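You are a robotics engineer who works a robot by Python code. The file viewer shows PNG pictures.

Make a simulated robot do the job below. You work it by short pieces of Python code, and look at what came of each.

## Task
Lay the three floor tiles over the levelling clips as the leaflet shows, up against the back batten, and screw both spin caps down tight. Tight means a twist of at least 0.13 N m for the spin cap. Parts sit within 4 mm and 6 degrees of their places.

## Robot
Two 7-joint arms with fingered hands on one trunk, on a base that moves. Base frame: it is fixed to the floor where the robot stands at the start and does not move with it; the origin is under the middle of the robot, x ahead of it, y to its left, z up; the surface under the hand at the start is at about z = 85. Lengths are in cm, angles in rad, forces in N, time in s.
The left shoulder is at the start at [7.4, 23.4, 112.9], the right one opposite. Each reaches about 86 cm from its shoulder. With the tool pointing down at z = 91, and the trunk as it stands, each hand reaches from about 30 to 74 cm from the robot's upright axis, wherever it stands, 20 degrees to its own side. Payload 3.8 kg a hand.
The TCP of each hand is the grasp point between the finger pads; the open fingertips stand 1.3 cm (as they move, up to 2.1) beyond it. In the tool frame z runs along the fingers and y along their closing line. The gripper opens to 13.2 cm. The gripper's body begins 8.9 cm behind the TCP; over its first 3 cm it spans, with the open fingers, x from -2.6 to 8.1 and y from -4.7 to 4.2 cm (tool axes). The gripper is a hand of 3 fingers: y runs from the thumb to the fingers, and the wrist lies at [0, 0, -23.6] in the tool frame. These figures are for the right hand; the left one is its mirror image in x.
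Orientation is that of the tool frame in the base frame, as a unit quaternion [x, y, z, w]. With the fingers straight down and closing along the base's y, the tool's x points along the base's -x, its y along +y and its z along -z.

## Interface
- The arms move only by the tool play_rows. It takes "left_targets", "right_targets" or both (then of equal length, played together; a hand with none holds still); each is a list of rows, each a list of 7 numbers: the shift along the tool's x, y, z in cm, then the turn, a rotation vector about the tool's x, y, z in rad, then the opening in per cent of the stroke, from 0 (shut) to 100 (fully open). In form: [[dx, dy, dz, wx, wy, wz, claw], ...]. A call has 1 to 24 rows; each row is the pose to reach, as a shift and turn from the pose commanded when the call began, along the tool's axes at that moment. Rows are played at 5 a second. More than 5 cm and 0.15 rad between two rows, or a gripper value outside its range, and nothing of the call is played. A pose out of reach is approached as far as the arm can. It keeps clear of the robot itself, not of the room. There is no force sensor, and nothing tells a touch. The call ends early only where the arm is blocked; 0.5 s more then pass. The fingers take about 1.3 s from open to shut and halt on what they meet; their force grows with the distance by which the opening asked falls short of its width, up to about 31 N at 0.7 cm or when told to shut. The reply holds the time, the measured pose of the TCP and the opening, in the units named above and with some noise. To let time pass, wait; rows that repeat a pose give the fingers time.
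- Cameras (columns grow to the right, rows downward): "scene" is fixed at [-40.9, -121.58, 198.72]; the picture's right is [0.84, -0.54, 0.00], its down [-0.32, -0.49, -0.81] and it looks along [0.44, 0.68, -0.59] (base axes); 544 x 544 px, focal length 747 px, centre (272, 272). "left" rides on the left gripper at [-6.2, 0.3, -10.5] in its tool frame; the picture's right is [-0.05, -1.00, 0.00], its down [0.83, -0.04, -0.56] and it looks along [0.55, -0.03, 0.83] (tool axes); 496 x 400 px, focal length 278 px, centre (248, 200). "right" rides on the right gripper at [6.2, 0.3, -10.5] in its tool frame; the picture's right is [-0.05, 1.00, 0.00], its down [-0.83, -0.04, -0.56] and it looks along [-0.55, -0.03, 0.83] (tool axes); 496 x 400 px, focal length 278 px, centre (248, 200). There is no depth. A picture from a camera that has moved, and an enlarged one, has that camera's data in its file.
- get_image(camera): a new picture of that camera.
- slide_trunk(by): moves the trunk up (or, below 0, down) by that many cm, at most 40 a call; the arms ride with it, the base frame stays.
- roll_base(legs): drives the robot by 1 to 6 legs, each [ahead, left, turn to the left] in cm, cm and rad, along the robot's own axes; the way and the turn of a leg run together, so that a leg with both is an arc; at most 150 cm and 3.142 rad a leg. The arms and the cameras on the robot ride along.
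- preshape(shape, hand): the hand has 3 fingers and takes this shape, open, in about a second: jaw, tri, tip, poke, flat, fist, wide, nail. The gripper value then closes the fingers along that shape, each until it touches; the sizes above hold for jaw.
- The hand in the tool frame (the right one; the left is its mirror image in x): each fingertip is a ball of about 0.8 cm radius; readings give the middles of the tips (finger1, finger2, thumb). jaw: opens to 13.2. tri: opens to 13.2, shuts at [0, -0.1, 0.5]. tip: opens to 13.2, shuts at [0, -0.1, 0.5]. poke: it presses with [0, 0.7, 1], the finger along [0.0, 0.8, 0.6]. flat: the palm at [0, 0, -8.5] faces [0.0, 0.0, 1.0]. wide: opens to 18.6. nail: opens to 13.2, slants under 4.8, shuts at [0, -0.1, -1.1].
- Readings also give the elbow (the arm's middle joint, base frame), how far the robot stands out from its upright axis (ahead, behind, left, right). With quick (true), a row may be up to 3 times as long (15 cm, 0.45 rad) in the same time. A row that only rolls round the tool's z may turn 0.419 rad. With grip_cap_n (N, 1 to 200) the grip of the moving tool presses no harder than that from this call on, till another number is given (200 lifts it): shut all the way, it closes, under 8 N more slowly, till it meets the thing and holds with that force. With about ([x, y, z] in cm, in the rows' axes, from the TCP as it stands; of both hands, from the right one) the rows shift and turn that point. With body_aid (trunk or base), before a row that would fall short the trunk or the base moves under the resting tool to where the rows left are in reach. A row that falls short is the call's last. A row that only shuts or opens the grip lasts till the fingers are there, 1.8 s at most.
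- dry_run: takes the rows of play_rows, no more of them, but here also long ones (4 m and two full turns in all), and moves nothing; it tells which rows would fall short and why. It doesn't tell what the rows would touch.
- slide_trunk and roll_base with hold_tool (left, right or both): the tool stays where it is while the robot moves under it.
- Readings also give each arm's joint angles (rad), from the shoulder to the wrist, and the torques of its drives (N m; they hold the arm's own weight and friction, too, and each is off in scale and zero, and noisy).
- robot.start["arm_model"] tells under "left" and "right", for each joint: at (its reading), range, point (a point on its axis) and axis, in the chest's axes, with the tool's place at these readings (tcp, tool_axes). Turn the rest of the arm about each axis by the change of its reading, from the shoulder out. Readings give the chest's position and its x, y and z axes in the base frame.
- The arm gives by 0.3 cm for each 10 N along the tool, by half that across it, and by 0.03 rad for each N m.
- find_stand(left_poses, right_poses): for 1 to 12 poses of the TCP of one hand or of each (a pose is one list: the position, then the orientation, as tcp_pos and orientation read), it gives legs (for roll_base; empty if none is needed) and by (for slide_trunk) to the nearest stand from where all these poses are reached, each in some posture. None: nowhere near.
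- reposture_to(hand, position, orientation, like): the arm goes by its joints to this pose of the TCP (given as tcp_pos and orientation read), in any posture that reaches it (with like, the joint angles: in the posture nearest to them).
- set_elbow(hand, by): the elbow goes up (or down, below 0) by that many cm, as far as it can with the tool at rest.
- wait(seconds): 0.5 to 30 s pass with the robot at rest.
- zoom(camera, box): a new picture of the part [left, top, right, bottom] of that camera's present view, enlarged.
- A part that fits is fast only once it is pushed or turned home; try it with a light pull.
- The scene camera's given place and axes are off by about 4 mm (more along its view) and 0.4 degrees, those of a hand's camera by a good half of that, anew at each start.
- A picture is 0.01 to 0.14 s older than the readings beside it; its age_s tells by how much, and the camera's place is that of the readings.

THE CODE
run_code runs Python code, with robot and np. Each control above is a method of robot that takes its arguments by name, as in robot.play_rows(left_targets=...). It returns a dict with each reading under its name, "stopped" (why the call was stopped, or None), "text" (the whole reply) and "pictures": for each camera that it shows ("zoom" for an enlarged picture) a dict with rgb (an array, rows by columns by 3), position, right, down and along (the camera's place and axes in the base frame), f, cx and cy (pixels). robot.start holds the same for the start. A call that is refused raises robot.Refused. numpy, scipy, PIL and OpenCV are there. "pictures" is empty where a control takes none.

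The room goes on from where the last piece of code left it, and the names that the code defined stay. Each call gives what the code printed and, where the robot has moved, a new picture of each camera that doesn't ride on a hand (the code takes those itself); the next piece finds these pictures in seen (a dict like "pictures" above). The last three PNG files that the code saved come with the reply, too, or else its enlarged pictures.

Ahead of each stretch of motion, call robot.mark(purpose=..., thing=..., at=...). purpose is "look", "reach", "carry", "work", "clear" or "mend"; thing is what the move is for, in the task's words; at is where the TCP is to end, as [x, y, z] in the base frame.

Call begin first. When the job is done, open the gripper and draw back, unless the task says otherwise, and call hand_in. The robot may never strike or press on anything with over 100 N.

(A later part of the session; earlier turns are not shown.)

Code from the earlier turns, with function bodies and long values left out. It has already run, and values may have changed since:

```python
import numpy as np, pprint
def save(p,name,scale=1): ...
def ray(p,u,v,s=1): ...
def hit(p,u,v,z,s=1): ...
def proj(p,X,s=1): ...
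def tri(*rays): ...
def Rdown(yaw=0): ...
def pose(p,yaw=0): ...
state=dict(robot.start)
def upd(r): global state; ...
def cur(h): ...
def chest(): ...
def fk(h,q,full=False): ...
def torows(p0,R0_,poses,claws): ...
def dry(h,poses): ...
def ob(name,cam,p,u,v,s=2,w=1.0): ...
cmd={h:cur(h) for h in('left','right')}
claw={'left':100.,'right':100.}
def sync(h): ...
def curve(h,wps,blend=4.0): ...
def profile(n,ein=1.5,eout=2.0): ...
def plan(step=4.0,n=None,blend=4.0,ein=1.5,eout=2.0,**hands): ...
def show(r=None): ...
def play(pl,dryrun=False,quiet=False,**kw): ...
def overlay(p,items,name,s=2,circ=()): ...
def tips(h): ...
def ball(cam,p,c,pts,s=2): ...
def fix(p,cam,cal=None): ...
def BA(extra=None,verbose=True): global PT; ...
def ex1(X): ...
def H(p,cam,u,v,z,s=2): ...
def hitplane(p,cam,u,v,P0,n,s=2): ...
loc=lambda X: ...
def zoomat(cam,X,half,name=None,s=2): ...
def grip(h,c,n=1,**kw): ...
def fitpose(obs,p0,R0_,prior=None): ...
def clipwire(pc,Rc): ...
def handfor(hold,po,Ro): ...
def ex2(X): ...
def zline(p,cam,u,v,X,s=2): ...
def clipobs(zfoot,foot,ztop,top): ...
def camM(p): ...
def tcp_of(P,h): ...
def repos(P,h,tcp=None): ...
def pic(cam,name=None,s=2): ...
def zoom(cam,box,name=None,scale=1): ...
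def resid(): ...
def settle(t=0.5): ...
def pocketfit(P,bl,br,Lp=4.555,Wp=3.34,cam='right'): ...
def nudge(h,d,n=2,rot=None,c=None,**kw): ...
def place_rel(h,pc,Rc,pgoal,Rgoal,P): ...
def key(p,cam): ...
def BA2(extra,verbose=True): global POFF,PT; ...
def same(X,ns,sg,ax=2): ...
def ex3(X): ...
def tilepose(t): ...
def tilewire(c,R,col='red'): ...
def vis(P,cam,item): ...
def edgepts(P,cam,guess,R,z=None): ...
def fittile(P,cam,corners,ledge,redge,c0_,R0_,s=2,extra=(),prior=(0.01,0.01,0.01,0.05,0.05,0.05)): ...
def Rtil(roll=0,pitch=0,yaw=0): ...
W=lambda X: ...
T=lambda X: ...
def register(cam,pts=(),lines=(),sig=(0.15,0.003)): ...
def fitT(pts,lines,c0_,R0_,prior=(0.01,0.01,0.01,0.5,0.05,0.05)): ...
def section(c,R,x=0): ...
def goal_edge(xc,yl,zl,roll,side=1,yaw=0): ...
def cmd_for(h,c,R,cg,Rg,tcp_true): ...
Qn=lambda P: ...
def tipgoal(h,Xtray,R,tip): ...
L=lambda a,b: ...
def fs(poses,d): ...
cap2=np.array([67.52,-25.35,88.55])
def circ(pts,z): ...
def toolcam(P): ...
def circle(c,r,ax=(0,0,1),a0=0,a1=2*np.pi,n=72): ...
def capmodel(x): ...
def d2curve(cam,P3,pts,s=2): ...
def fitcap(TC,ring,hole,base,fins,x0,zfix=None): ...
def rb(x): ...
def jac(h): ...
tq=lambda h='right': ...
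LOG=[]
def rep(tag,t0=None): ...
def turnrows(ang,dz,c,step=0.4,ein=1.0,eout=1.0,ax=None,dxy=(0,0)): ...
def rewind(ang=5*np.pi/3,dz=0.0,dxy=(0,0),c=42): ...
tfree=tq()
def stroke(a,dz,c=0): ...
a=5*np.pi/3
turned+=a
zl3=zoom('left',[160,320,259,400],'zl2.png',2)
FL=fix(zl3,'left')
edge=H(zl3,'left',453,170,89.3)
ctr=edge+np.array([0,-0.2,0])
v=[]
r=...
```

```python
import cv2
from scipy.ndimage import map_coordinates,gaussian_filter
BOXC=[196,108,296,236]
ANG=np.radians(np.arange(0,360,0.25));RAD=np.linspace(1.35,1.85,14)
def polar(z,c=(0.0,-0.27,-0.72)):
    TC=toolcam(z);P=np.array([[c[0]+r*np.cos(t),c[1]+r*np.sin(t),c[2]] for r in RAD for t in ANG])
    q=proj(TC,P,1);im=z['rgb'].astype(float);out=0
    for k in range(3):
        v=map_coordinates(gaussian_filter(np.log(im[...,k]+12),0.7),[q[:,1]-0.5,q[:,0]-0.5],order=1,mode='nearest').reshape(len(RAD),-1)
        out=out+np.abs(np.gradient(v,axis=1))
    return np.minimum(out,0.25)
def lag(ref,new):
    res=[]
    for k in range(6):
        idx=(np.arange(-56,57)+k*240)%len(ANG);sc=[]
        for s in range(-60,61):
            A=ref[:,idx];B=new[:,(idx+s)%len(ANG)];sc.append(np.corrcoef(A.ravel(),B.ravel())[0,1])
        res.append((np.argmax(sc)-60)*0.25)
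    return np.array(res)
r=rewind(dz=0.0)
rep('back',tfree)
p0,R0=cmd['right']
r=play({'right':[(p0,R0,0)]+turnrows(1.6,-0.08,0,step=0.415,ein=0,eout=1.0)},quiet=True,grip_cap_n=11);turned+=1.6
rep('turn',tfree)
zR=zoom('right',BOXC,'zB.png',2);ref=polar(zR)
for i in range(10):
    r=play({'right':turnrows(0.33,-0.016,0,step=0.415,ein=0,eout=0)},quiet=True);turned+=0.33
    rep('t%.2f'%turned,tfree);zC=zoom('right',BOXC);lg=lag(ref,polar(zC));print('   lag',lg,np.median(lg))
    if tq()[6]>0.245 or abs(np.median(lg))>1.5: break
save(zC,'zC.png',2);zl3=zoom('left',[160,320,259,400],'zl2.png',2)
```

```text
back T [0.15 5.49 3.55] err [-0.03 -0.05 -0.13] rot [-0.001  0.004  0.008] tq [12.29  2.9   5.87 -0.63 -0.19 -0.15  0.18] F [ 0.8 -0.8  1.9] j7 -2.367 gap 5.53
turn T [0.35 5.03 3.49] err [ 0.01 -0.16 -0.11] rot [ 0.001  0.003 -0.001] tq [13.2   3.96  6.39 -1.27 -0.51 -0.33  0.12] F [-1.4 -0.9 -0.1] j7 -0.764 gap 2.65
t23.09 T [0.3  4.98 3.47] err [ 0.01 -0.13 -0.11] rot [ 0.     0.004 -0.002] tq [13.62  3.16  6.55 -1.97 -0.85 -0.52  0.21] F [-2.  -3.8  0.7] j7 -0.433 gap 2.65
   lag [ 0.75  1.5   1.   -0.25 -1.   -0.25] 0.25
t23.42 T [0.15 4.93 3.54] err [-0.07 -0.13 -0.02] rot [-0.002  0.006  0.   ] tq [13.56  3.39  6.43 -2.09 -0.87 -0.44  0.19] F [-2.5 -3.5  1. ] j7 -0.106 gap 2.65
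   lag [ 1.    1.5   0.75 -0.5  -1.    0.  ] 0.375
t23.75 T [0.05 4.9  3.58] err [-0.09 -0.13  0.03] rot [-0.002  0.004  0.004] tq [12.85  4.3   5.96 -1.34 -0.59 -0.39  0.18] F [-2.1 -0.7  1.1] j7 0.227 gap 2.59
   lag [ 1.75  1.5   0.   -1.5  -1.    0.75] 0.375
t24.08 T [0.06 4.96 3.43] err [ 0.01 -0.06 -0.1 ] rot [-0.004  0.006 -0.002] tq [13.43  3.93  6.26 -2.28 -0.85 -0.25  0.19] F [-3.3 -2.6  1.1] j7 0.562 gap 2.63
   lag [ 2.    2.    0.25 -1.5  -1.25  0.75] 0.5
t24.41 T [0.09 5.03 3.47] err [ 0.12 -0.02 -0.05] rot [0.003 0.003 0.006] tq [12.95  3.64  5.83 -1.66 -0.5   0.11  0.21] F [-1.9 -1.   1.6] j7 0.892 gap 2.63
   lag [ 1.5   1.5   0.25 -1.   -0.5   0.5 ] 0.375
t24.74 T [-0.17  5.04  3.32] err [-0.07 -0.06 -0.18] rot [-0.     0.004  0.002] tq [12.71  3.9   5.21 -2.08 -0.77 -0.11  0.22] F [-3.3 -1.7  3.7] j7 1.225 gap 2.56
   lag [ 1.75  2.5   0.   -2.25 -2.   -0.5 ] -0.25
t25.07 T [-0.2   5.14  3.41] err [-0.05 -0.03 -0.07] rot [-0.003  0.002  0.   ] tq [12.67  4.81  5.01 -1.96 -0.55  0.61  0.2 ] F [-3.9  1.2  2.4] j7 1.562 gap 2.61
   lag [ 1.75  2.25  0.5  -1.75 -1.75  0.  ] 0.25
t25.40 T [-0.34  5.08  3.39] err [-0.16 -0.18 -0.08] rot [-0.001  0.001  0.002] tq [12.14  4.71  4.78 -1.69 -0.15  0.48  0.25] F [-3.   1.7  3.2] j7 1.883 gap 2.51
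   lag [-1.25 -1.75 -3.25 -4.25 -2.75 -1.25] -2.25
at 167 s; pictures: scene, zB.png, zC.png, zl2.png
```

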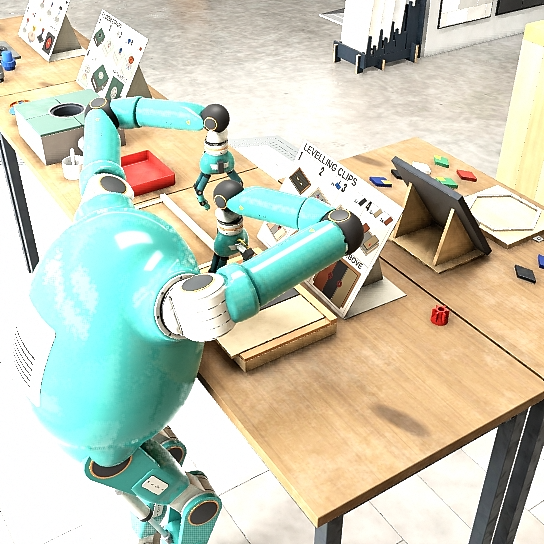

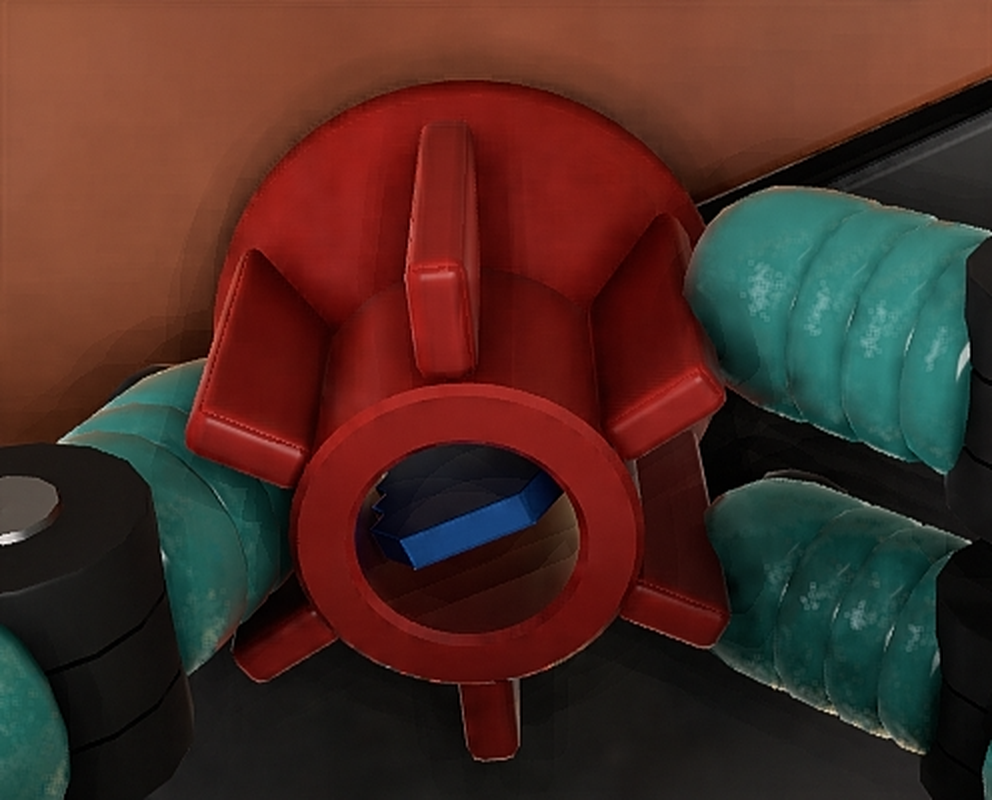

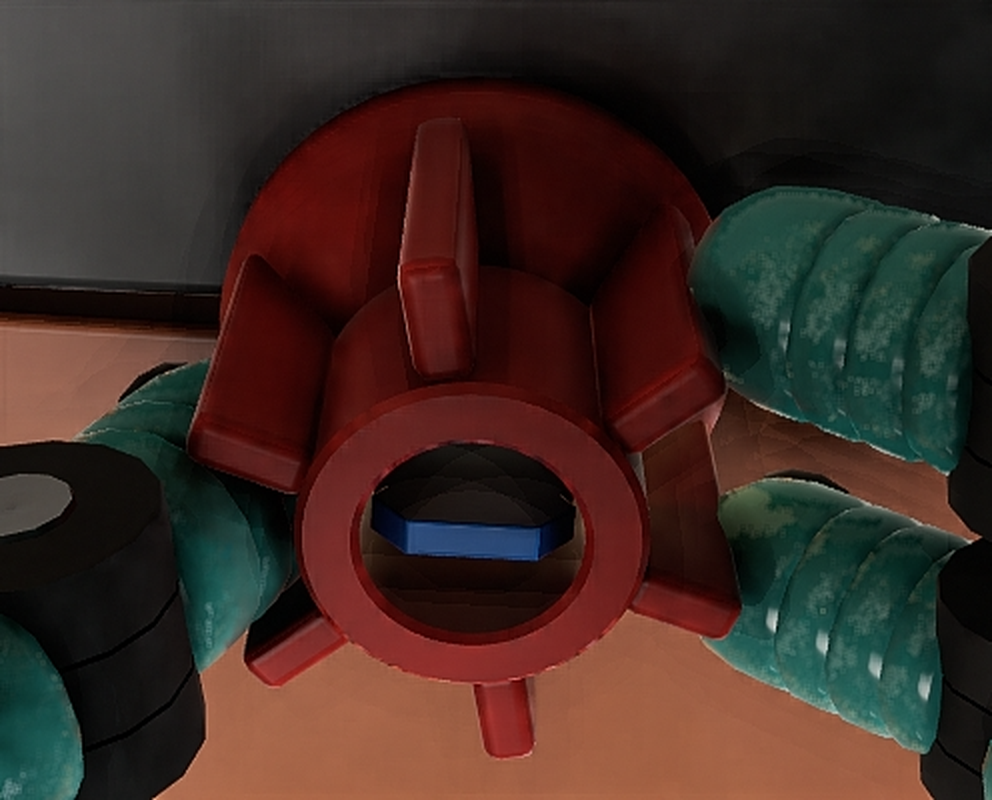

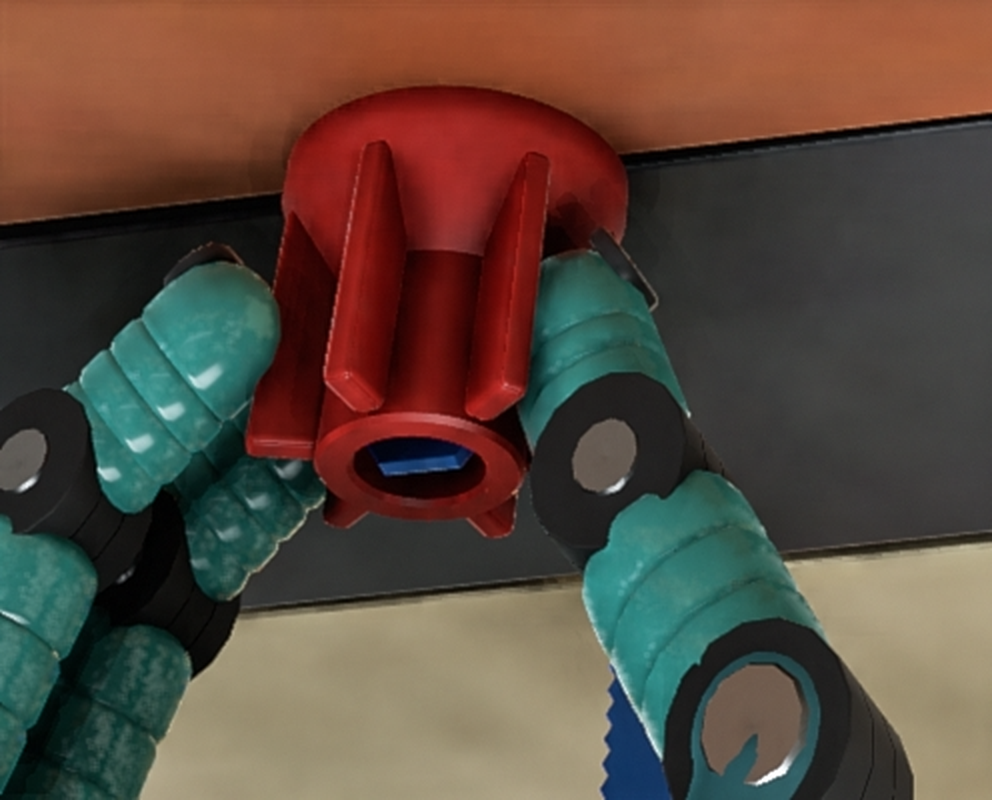

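```python
for i in range(5):
    r=play({'right':turnrows(0.1,-0.003,0,step=0.415,ein=0,eout=0)},quiet=True,grip_cap_n=22);turned+=0.1
    rep('t%.2f'%turned,tfree);zC=zoom('right',BOXC);lg=lag(ref,polar(zC));print('   lag',lg,np.mean(lg))
    if tq()[6]>0.42 or abs(np.mean(lg))>9: break
save(zC,'zC.png',2);zl3=zoom('left',[160,320,259,400],'zl2.png',2)
```

```text
t25.50 T [-0.25  5.26  3.43] err [-0.07 -0.03 -0.04] rot [0.003 0.003 0.001] tq [12.32  4.28  4.95 -1.46 -0.04  0.53  0.28] F [-2.1  1.7  2.5] j7 1.984 gap 2.53
   lag [-1.75 -5.5  -8.5  -8.75 -4.5  -0.75] -4.958333333333333
t25.60 T [-0.01  5.32  3.42] err [ 0.17  0.01 -0.04] rot [ 0.     0.    -0.004] tq [11.63  4.26  4.59 -0.23  0.78  0.74  0.15] F [0.5 4.7 2. ] j7 2.082 gap 2.31
   lag [ -1.25 -11.5  -12.    -9.75 -11.25   0.75] -7.5
t25.70 T [-0.12  5.44  3.28] err [ 0.06  0.1  -0.18] rot [0.002 0.004 0.003] tq [11.93  3.62  4.7   0.16  1.14  0.67  0.28] F [2.1 4.8 1.2] j7 2.175 gap 2.18
   lag [ -2.75 -15.    -2.5  -15.   -15.     0.  ] -8.375
t25.80 T [-0.12  5.48  3.29] err [ 0.05  0.11 -0.17] rot [0.004 0.001 0.003] tq [11.81  3.89  4.89  0.13  0.97  0.25  0.47] F [1.7 4.1 1.3] j7 2.274 gap 2.17
   lag [ -4.25 -10.    15.    -4.   -15.     0.  ] -3.0416666666666665
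at 170 s; pictures: scene, zC.png, zl2.png
```

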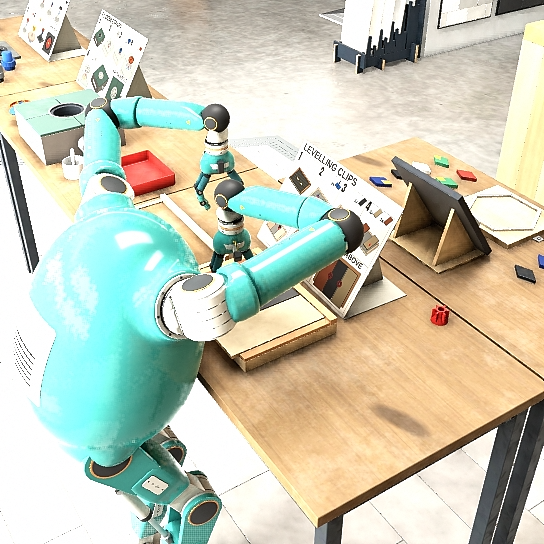

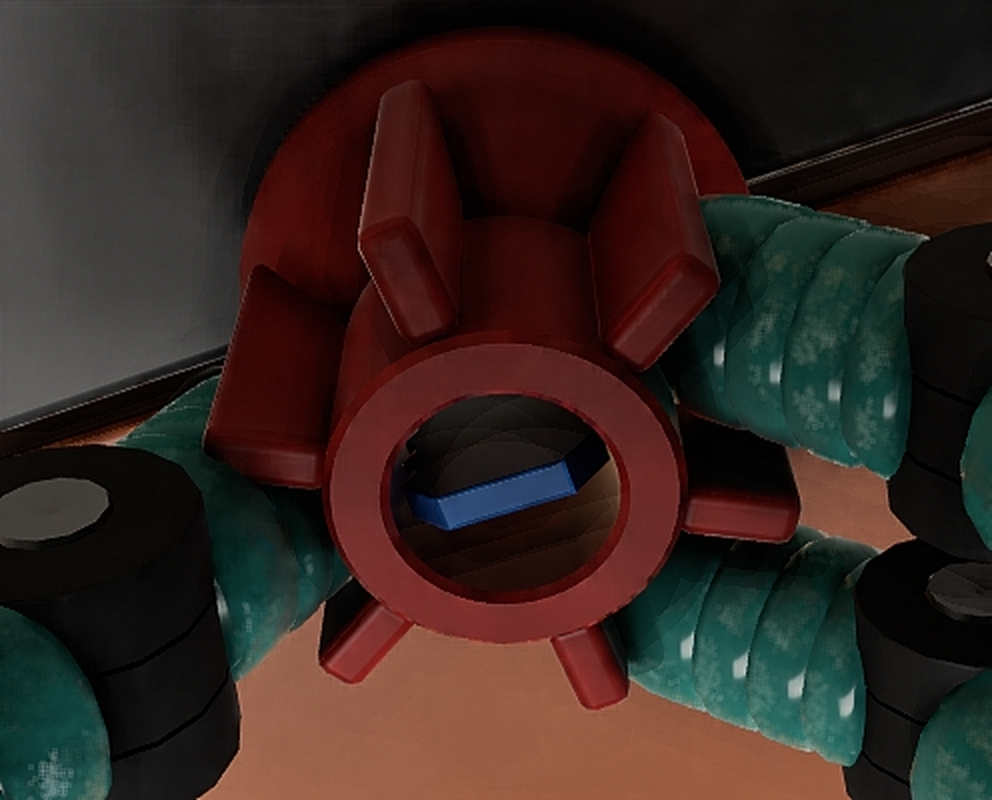

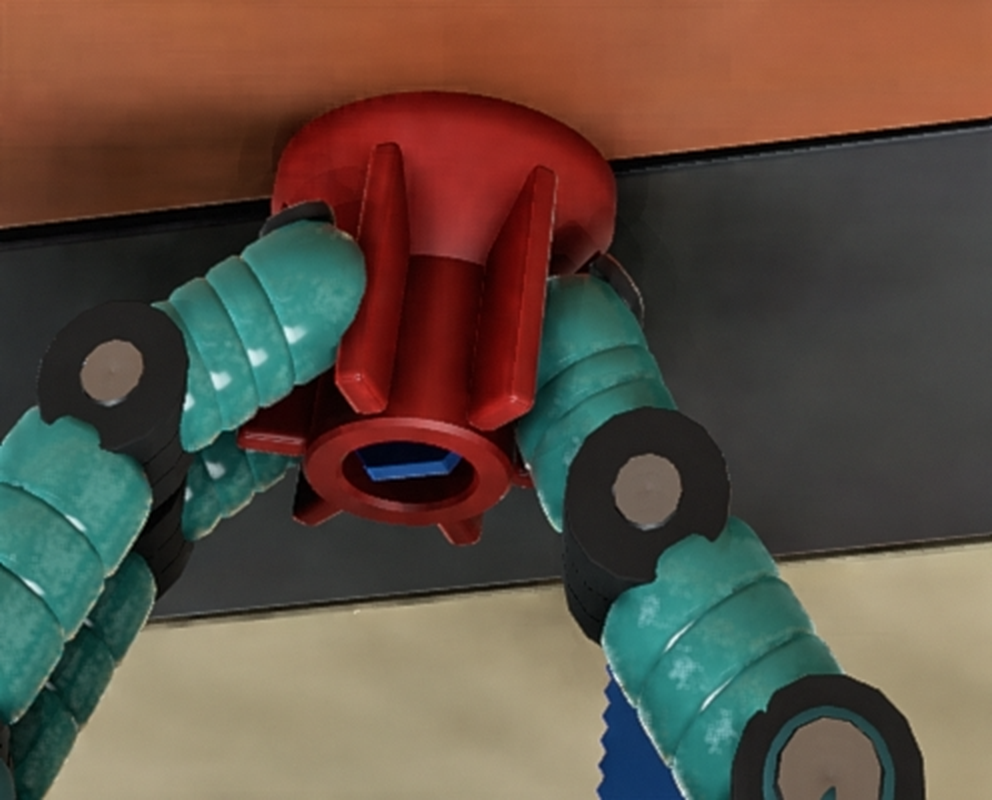

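```python
for i in range(2):
    upd(robot.wait(seconds=0.5));rep('hold',tfree)
print(state['chest position'],state['robot x, y, heading'],state['left_tcp_pos'])
zs=zoom('scene',[190,230,350,380],'zs.png',2)
```

```text
hold T [-0.14  5.48  3.29] err [ 0.03  0.11 -0.17] rot [0.006 0.002 0.002] tq [11.8   3.69  4.84 -0.2   0.93  0.43  0.39] F [1.4 3.6 1.9] j7 2.276 gap 2.17
hold T [-0.14  5.48  3.3 ] err [ 0.03  0.11 -0.16] rot [0.006 0.002 0.   ] tq [11.8   3.63  4.85 -0.13  0.92  0.44  0.35] F [1.5 3.6 1.8] j7 2.278 gap 2.16
[2.34, 0.15, 112.1] [-0.36, -0.01, 0.0] [40.01, 32.46, 98.0]
at 171 s; pictures: scene, zs.png
```

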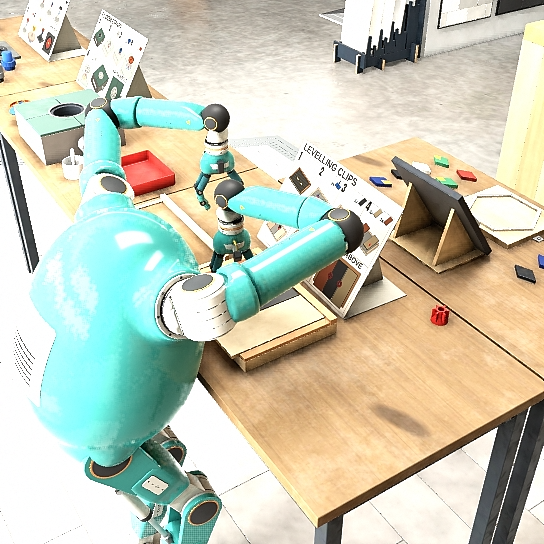

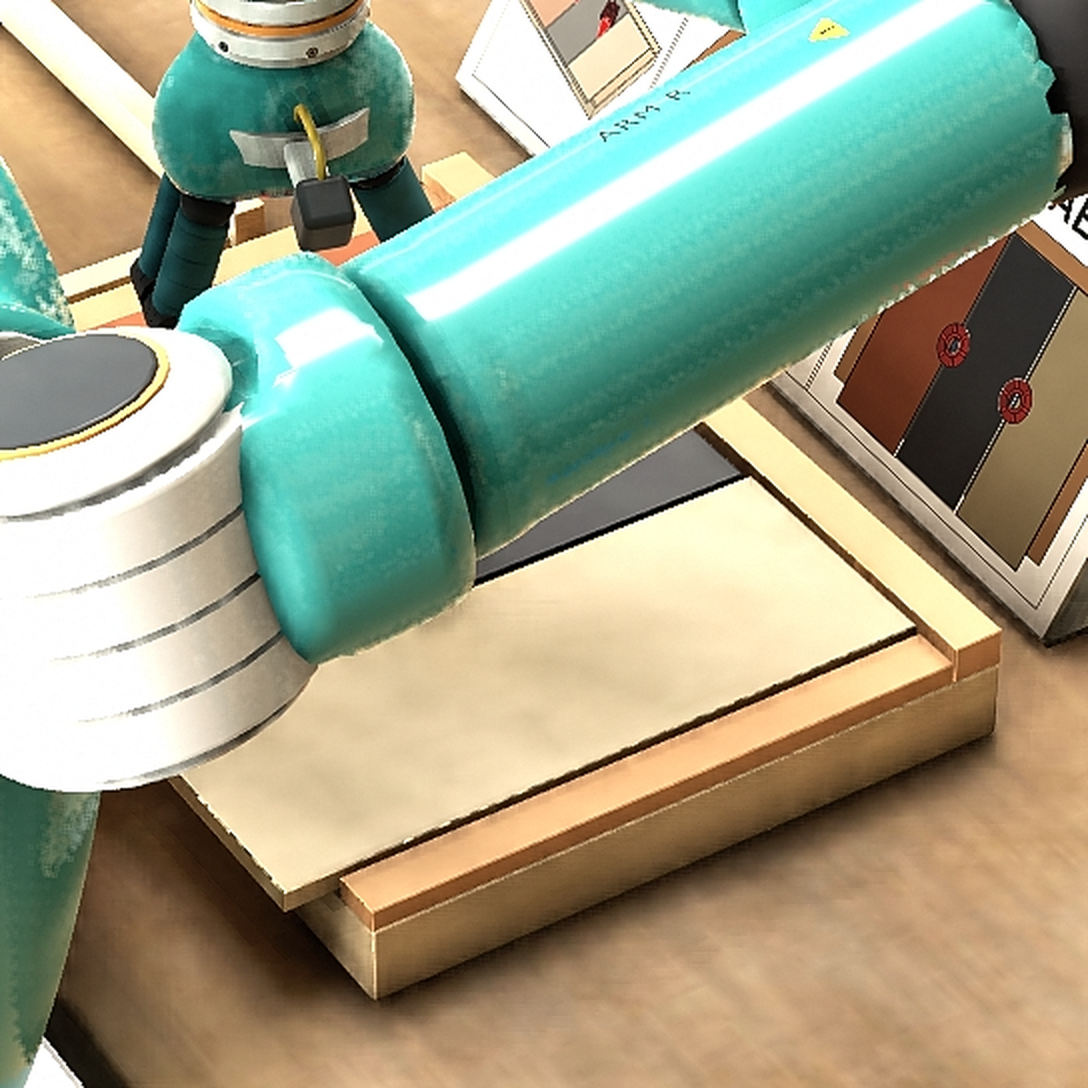

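```python
xV,e=fitcap(toolcam(zC),[(322,490),(686,485),(505,642),(508,330)],[(381,497),(629,495),(505,604)],[(505,27),(240,290),(700,108)],{0:(387,228),1:(700,265),2:(798,515),3:(606,702),4:(340,675),5:(207,455)},np.array([0.3,-0.1,-0.9,0,0,-0.3]));print(xV,e,state['right_fingertips'])
p,R=cur('right');print('yaw now',np.degrees((R*Rdown(0).inv()).as_rotvec()))
yaw_now=np.degrees((cmd['right'][1]*Rdown(0).inv()).as_rotvec()[2]);print(yaw_now)
Rg2=Rdown(np.radians(196.3))
pg2=np.r_[cap2[:2]+[-0.03,0.1],88.1]+Rg2.apply([0,0.27,0])
p0,R0=cmd['right']
pl=plan(step=4.5,ein=1.3,eout=2.0,blend=4,right=[(p0+[0,0,5.5],R0,44),(np.array([41,-17,99.]),Rdown(np.radians(yaw_now+62)),46),(np.array([58,-24.5,97.]),Rdown(np.radians(185)),46),(pg2+[0,0,6.0],Rg2,46)])
play(pl,dryrun=True)
for x in pl['right']: print(x[0],round(np.degrees((x[1]*Rdown(np.pi).inv()).as_rotvec()[2])+180))
```

```text
[ 0.492 -0.092 -1.03   0.002  0.01  -0.338] 2.644155412840837 [[1.19, 1.6, 0.47], [-1.24, 1.28, 0.36], [-0.05, -1.8, 0.29]]
yaw now [ 0.369 -0.123 73.9  ]
73.88558471299936
18 rows; every row is in reach
right fingertips at the last pose, as now bent (base frame): [[69.2, -26.7, 93.5], [66.8, -27.1, 93.7], [67.1, -23.8, 93.7]]
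[29.22   6.765 93.687] 74
[29.619  5.959 97.138] 75
[31.117  2.937 97.705] 84
[32.75  -0.357 97.919] 92
[34.383 -3.652 98.133] 101
[36.016 -6.946 98.347] 110
[ 37.649 -10.24   98.561] 118
[ 39.282 -13.534  98.775] 127
[ 41.179 -16.438  98.878] 135
[ 43.819 -18.244  98.668] 144
[ 46.794 -19.556  98.318] 153
[ 49.768 -20.868  97.968] 161
[ 52.743 -22.181  97.618] 170
[ 55.723 -23.489  97.265] 178
[ 59.156 -24.501  96.583] 186
[ 63.281 -25.057  95.399] 191
[ 66.495 -25.396  94.425] 195
[ 67.566 -25.509  94.1  ] 196
at 171 s; pictures: scene
```

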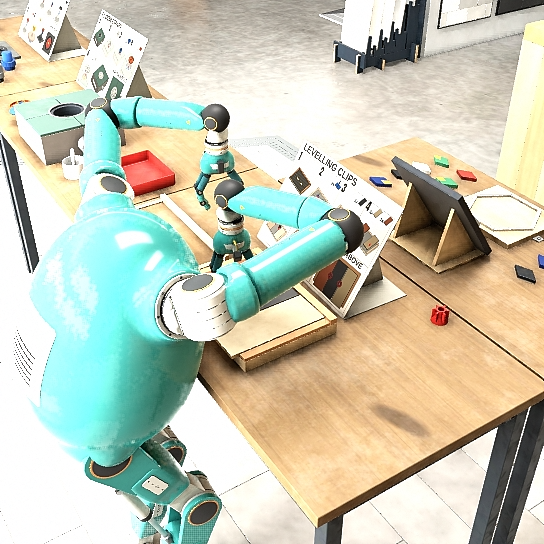

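```python
robot.mark(purpose="reach",thing="second spin cap",at=[float(x) for x in pg2])
claw['right']=44
pl=plan(step=4.5,ein=1.3,eout=2.0,blend=4,right=[(p0+[0,0,5.5],R0,44),(np.array([41,-17,99.]),Rdown(np.radians(yaw_now+62)),46),(np.array([58,-24.5,97.]),Rdown(np.radians(185)),46),(pg2+[0,0,6.0],Rg2,46)])
pl['right']=[(p0,R0,44)]+pl['right']
r=play(pl)
pR=pic('right','R.png',2)
zc2=zoomat('right',cap2-[0,0,1.3],45,'zc2.png',2)
zl4=zoom('left',[160,320,259,400],'zl2.png',2)
```

```text
left [39.98 32.4  98.03] err [ 0.08 -0.01 -0.09] rot err [0. 0. 0.] gap 5.31 q [1.609, 1.677, -0.988, 2.117, -1.297, 1.621, 0.609]
right [ 67.68 -25.69  94.05] err [ 0.114 -0.181 -0.05 ] rot err [-0.001  0.006 -0.004] gap 5.95 q [1.878, 0.744, -1.168, 0.616, -1.637, 1.681, -1.569]
t 176.3 chest [2.36, 0.07, 111.93] base [-0.37, -0.01, 0.0] stopped None
at 176 s; pictures: scene, R.png, zc2.png, zl2.png
```

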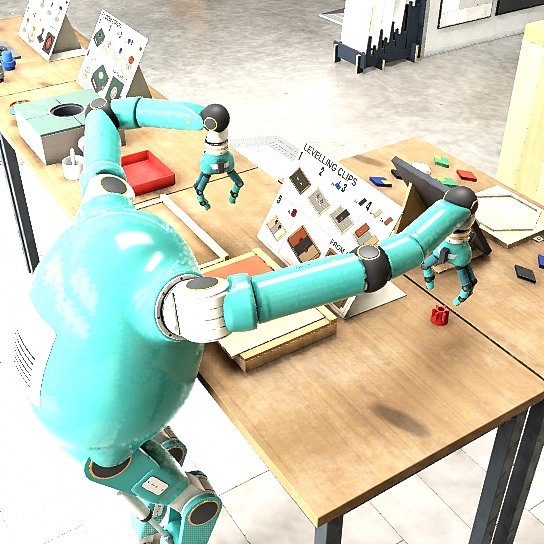

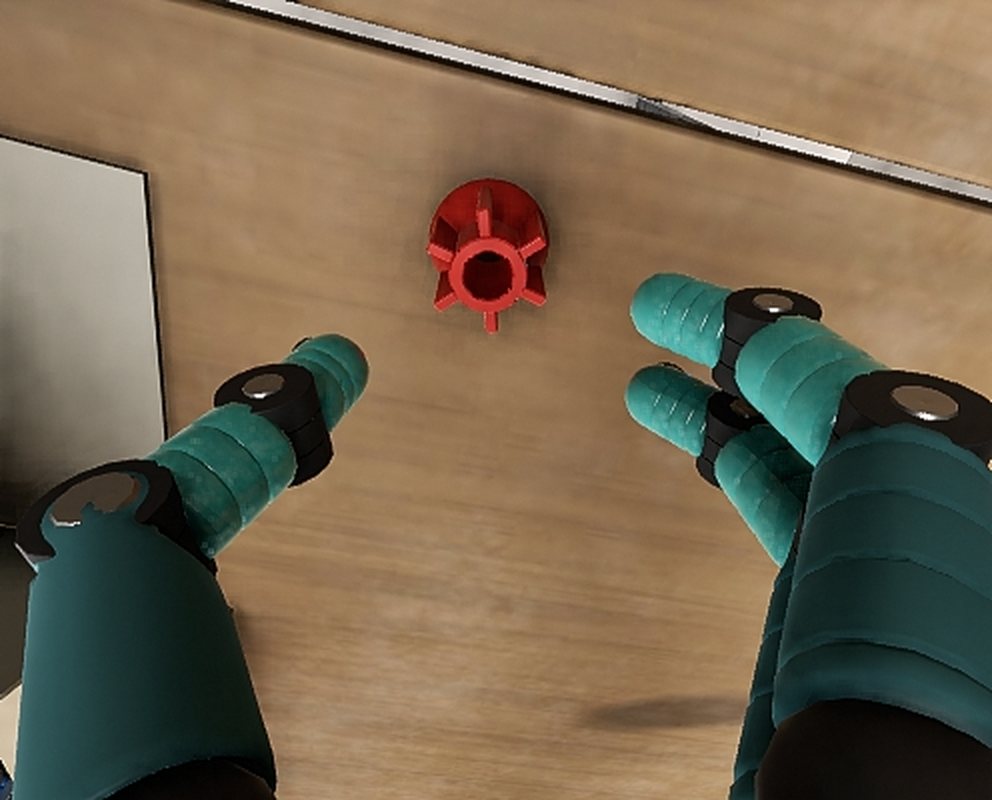

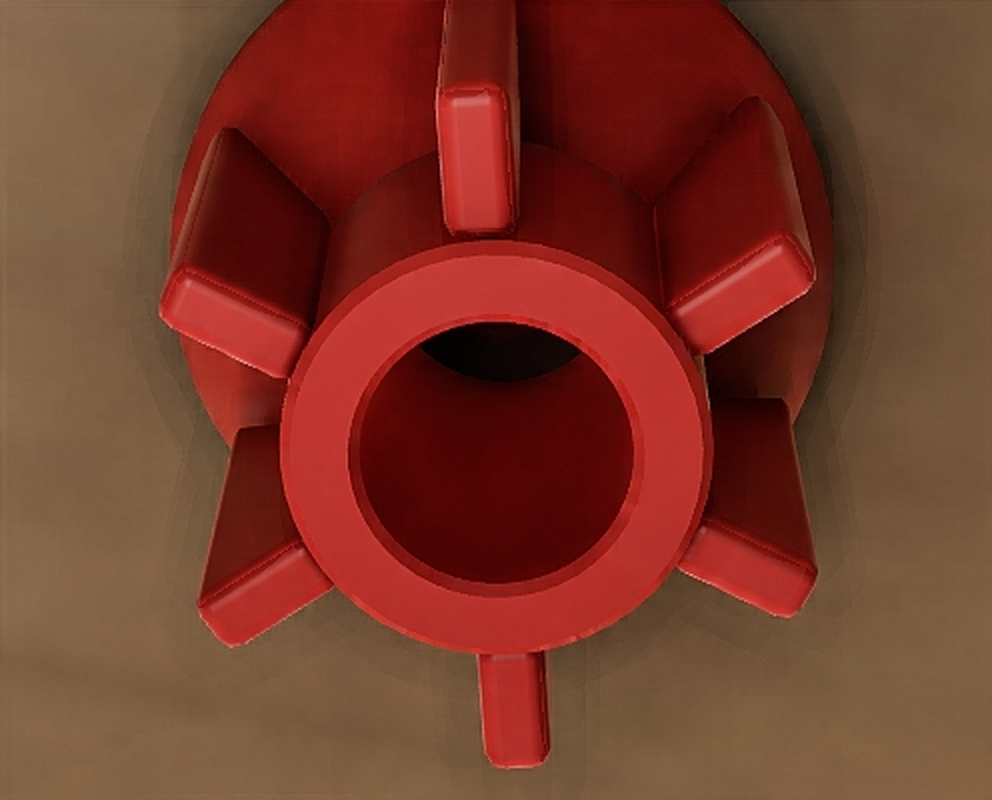

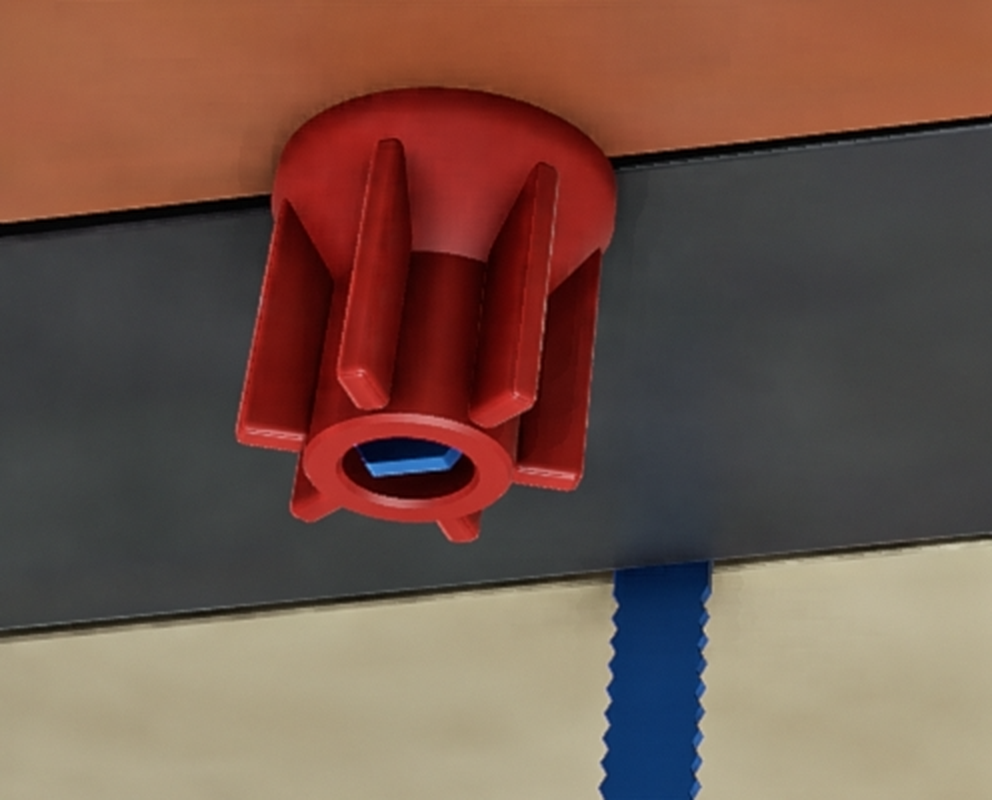

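```python
def circ2(P,pts,z):
    X=np.array([H(P,'right',u,v,z)[:2] for u,v in pts]);A=np.c_[2*X,np.ones(len(X))];s=np.linalg.lstsq(A,(X**2).sum(1),rcond=None)[0];return s[:2],np.sqrt(s[2]+s[:2]@s[:2])
C2,rr=circ2(zc2,[(497,240),(713,445),(280,445),(498,655)],88.55);print(C2,rr,circ2(zc2,[(497,314),(644,455),(348,455),(498,597)],88.55))
for f in [(475,90),(800,256),(808,598),(517,767),(215,630),(172,295)]:
    X=H(zc2,'right',*f,88.38)[:2]-C2;print(round(np.hypot(*X),2),round(np.degrees(np.arctan2(X[1],X[0]))%60,1))
zs2=zoom('scene',[190,230,350,380])
Fs2=fix(zs2,'scene')
items=[([W([-10.45,-17.3,0.58]),W([12.5,-17.3,0.58])],'blue'),([W([-12.5,-15.3,0.8]),W([12.5,-15.3,0.8]),W([12.5,15.3,0.8]),W([-12.5,15.3,0.8]),W([-12.5,-15.3,0.8])],'lime'),([W([-10.45,17.3,0.58]),W([12.5,17.3,0.58])],'blue')]
overlay(Fs2,items,'o.png',2)
zl5=zoom('left',[95,210,345,400],'zl5.png',2)
```

```text
[ 67.674 -25.352] 1.1994449995684302 (array([ 67.653, -25.354]), np.float64(0.8202841465932879))
1.94 16.1
1.95 16.0
2.01 15.7
2.01 16.1
1.99 17.5
1.95 17.4
at 176 s; pictures: o.png, zl5.png
```

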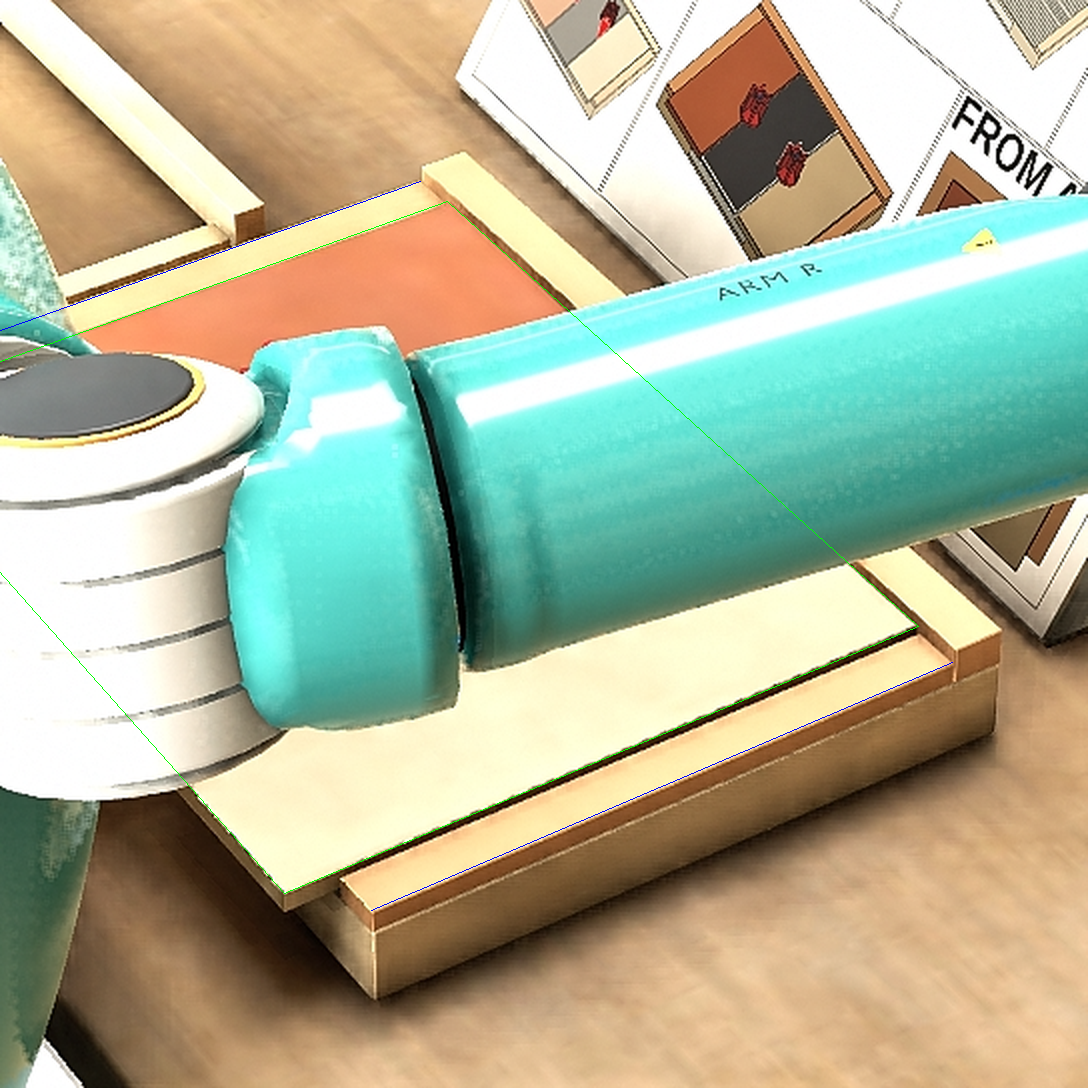

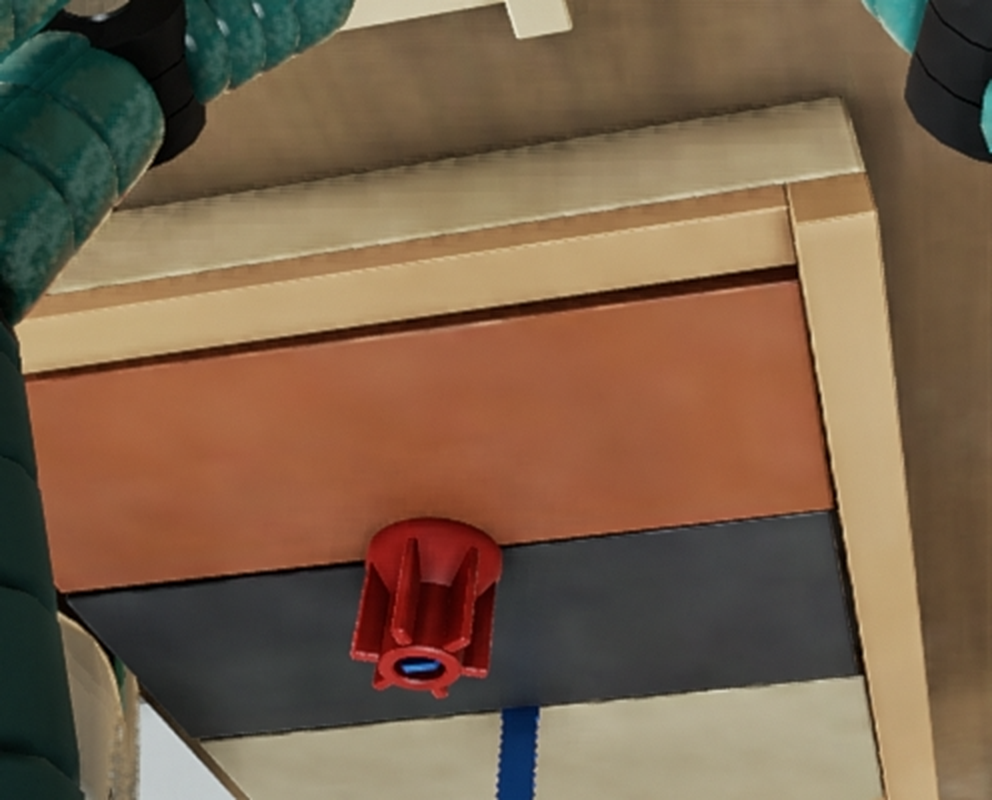

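```python
zg1=zoom('left',[265,262,348,345],'zg1.png',2)
zg2=zoom('left',[270,325,353,400],'zg2.png',2)
zg3=zoom('left',[95,285,178,400],'zg3.png',2)
```

```text
at 176 s; pictures: zg1.png, zg2.png, zg3.png
```

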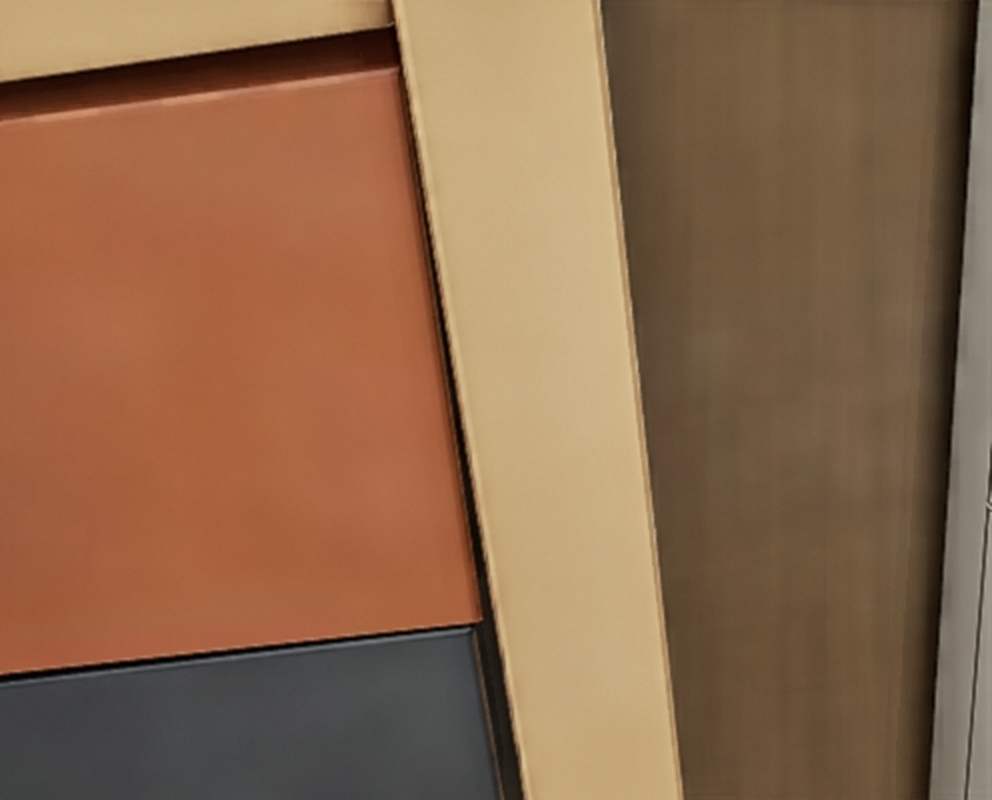

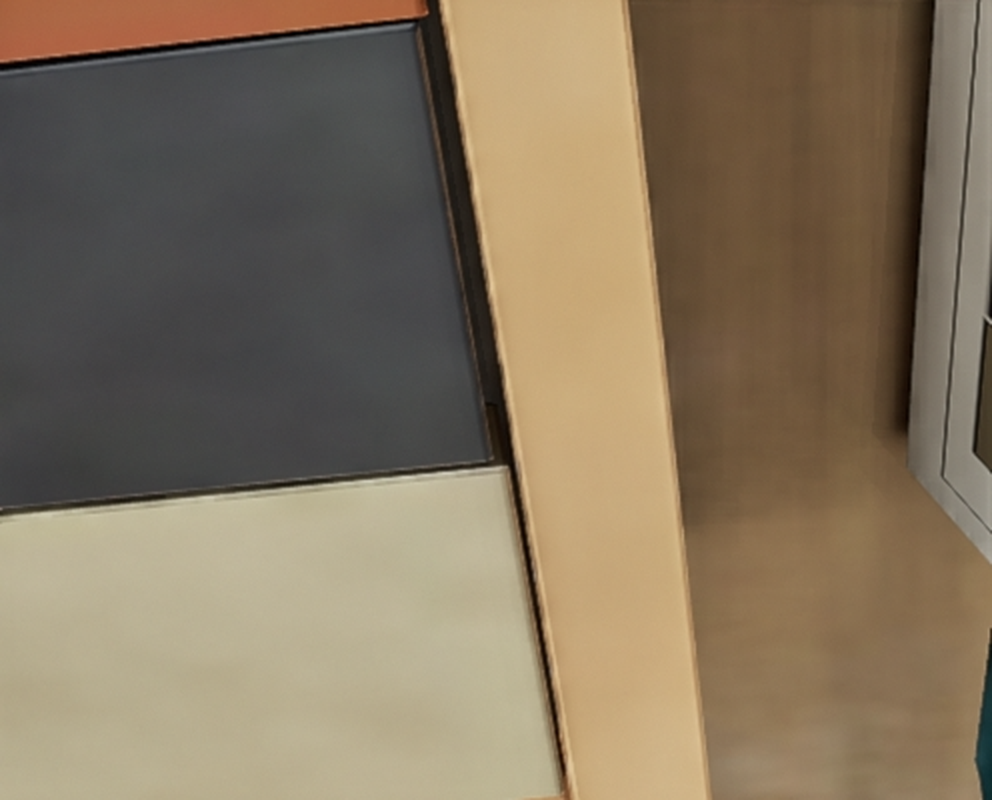

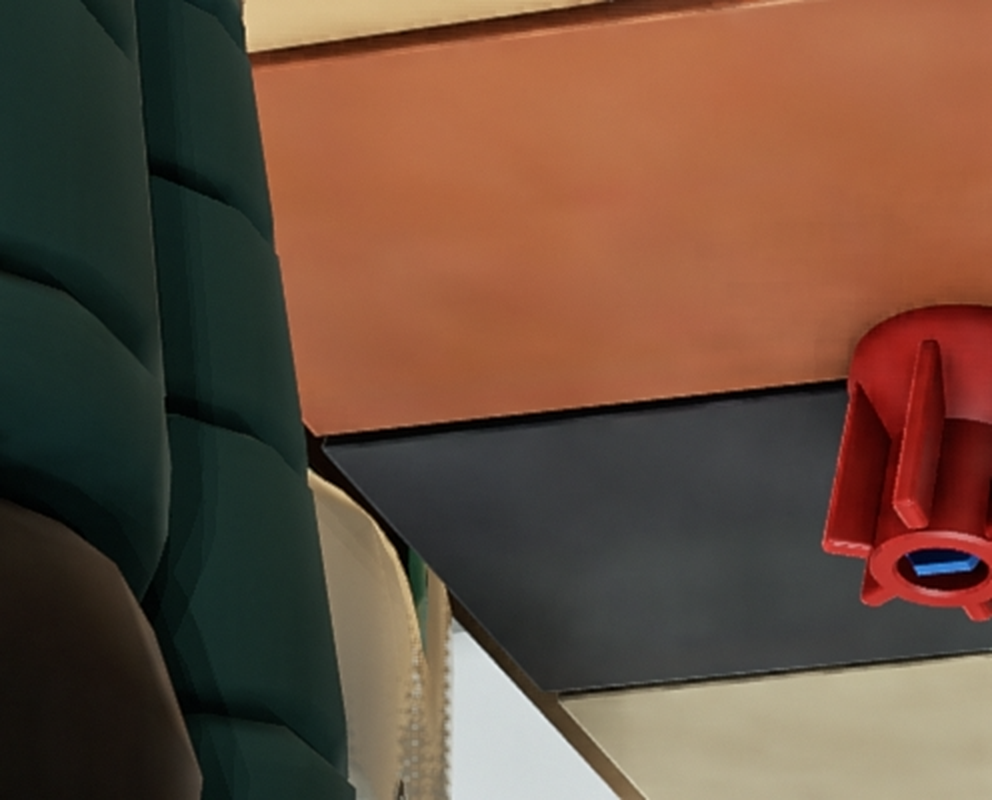

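```python
cap2=np.r_[67.66,-25.35,88.55]
Rg2=Rdown(np.radians(196.4))
pg2=np.r_[cap2[:2],88.1]+Rg2.apply([0,0.27,0])+np.array([-0.05,0.08,0.05])
axL=H(zl4,'left',408,468,92.68);print(T(axL))
axL=W([-0.02,5.17,0])
RL=Rdown(np.radians(93.3))
pLa=np.r_[axL[:2],91.45]+RL.apply([0,-0.45,0])
pl=plan(step=4.0,ein=1.3,eout=2.2,left=[(pLa+[1.0,3.0,6.5],RL,46),(pLa+[0,0,3.0],RL,46),(pLa,RL,46)],right=[(pg2+[0,0,3],Rg2,46),(pg2,Rg2,46)])
play(pl,dryrun=True)
for a_,b_ in zip(pl['left'],pl['right']): print(a_[0],b_[0])
```

```text
[-0.049  5.206  4.18 ]
10 rows; every row is in reach
left fingertips at the last pose, as now bent (base frame): [[26.4, 7.5, 91.0], [26.5, 5.1, 91.0], [33.4, 6.7, 91.1]]
right fingertips at the last pose, as now bent (base frame): [[69.9, -28.7, 87.5], [67.7, -29.5, 87.5], [66.6, -21.8, 87.6]]
[39.346 31.02  98.11 ] [ 67.577 -25.511  93.824]
[37.907 27.404 98.083] [ 67.606 -25.516  93.107]
[36.468 23.789 98.056] [ 67.635 -25.521  92.39 ]
[35.029 20.174 98.029] [ 67.659 -25.524  91.673]
[33.59  16.558 98.002] [ 67.675 -25.527  90.955]
[32.151 12.943 97.975] [ 67.684 -25.529  90.238]
[30.829  9.546 97.402] [ 67.686 -25.529  89.52 ]
[29.965  7.036 94.809] [ 67.686 -25.529  88.802]
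[29.818  6.596 92.334] [ 67.686 -25.529  88.313]
[29.818  6.596 91.45 ] [ 67.686 -25.529  88.15 ]
at 176 s; pictures: scene
```

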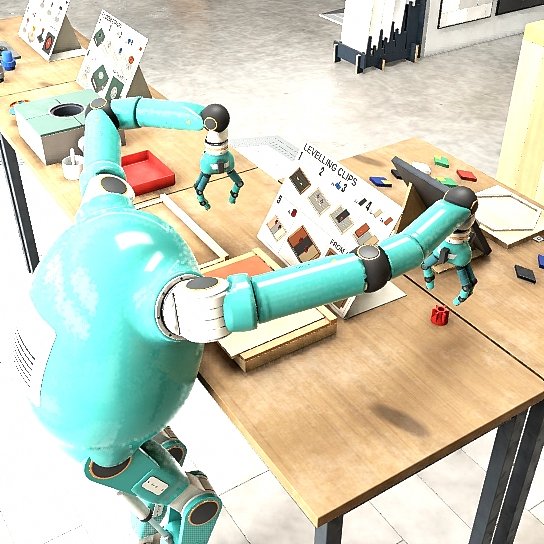

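```python
robot.mark(purpose="reach",thing="second spin cap (right hand); first cap, to push its tiles back to the batten (left hand)",at=[float(x) for x in pg2])
r=play(pl)
p,R=cur('right');print('err in tool',R.inv().apply(np.r_[cap2[:2],88.1]+Rg2.apply([0,0.27,0])-p))
print(T(tips('left')),state['left_joint torques'])
pR0=pic('right','R0.png',2);pL=pic('left','L.png',2)
```

```text
left [30.27  6.44 91.5 ] err [ 0.452 -0.156  0.05 ] rot err [-0.001  0.001 -0.007] gap 6.0 q [1.854, 0.874, -1.21, 2.365, -1.478, 1.573, 1.948]
right [ 67.7  -25.51  88.21] err [0.014 0.019 0.06 ] rot err [-0.001  0.006  0.003] gap 5.95 q [1.796, 0.73, -1.176, 0.641, -1.648, 1.59, -1.562]
t 178.8 chest [2.44, 0.1, 111.62] base [-0.37, -0.01, 0.0] stopped None
err in tool [0.007 0.105 0.11 ]
[[-3.018  6.     2.464]
 [-2.862  3.645  2.467]
 [ 4.847  5.193  2.634]] [17.09, 4.49, 4.02, -2.22, -0.17, -0.01, 0.03]
at 179 s; pictures: scene, R0.png, L.png
```

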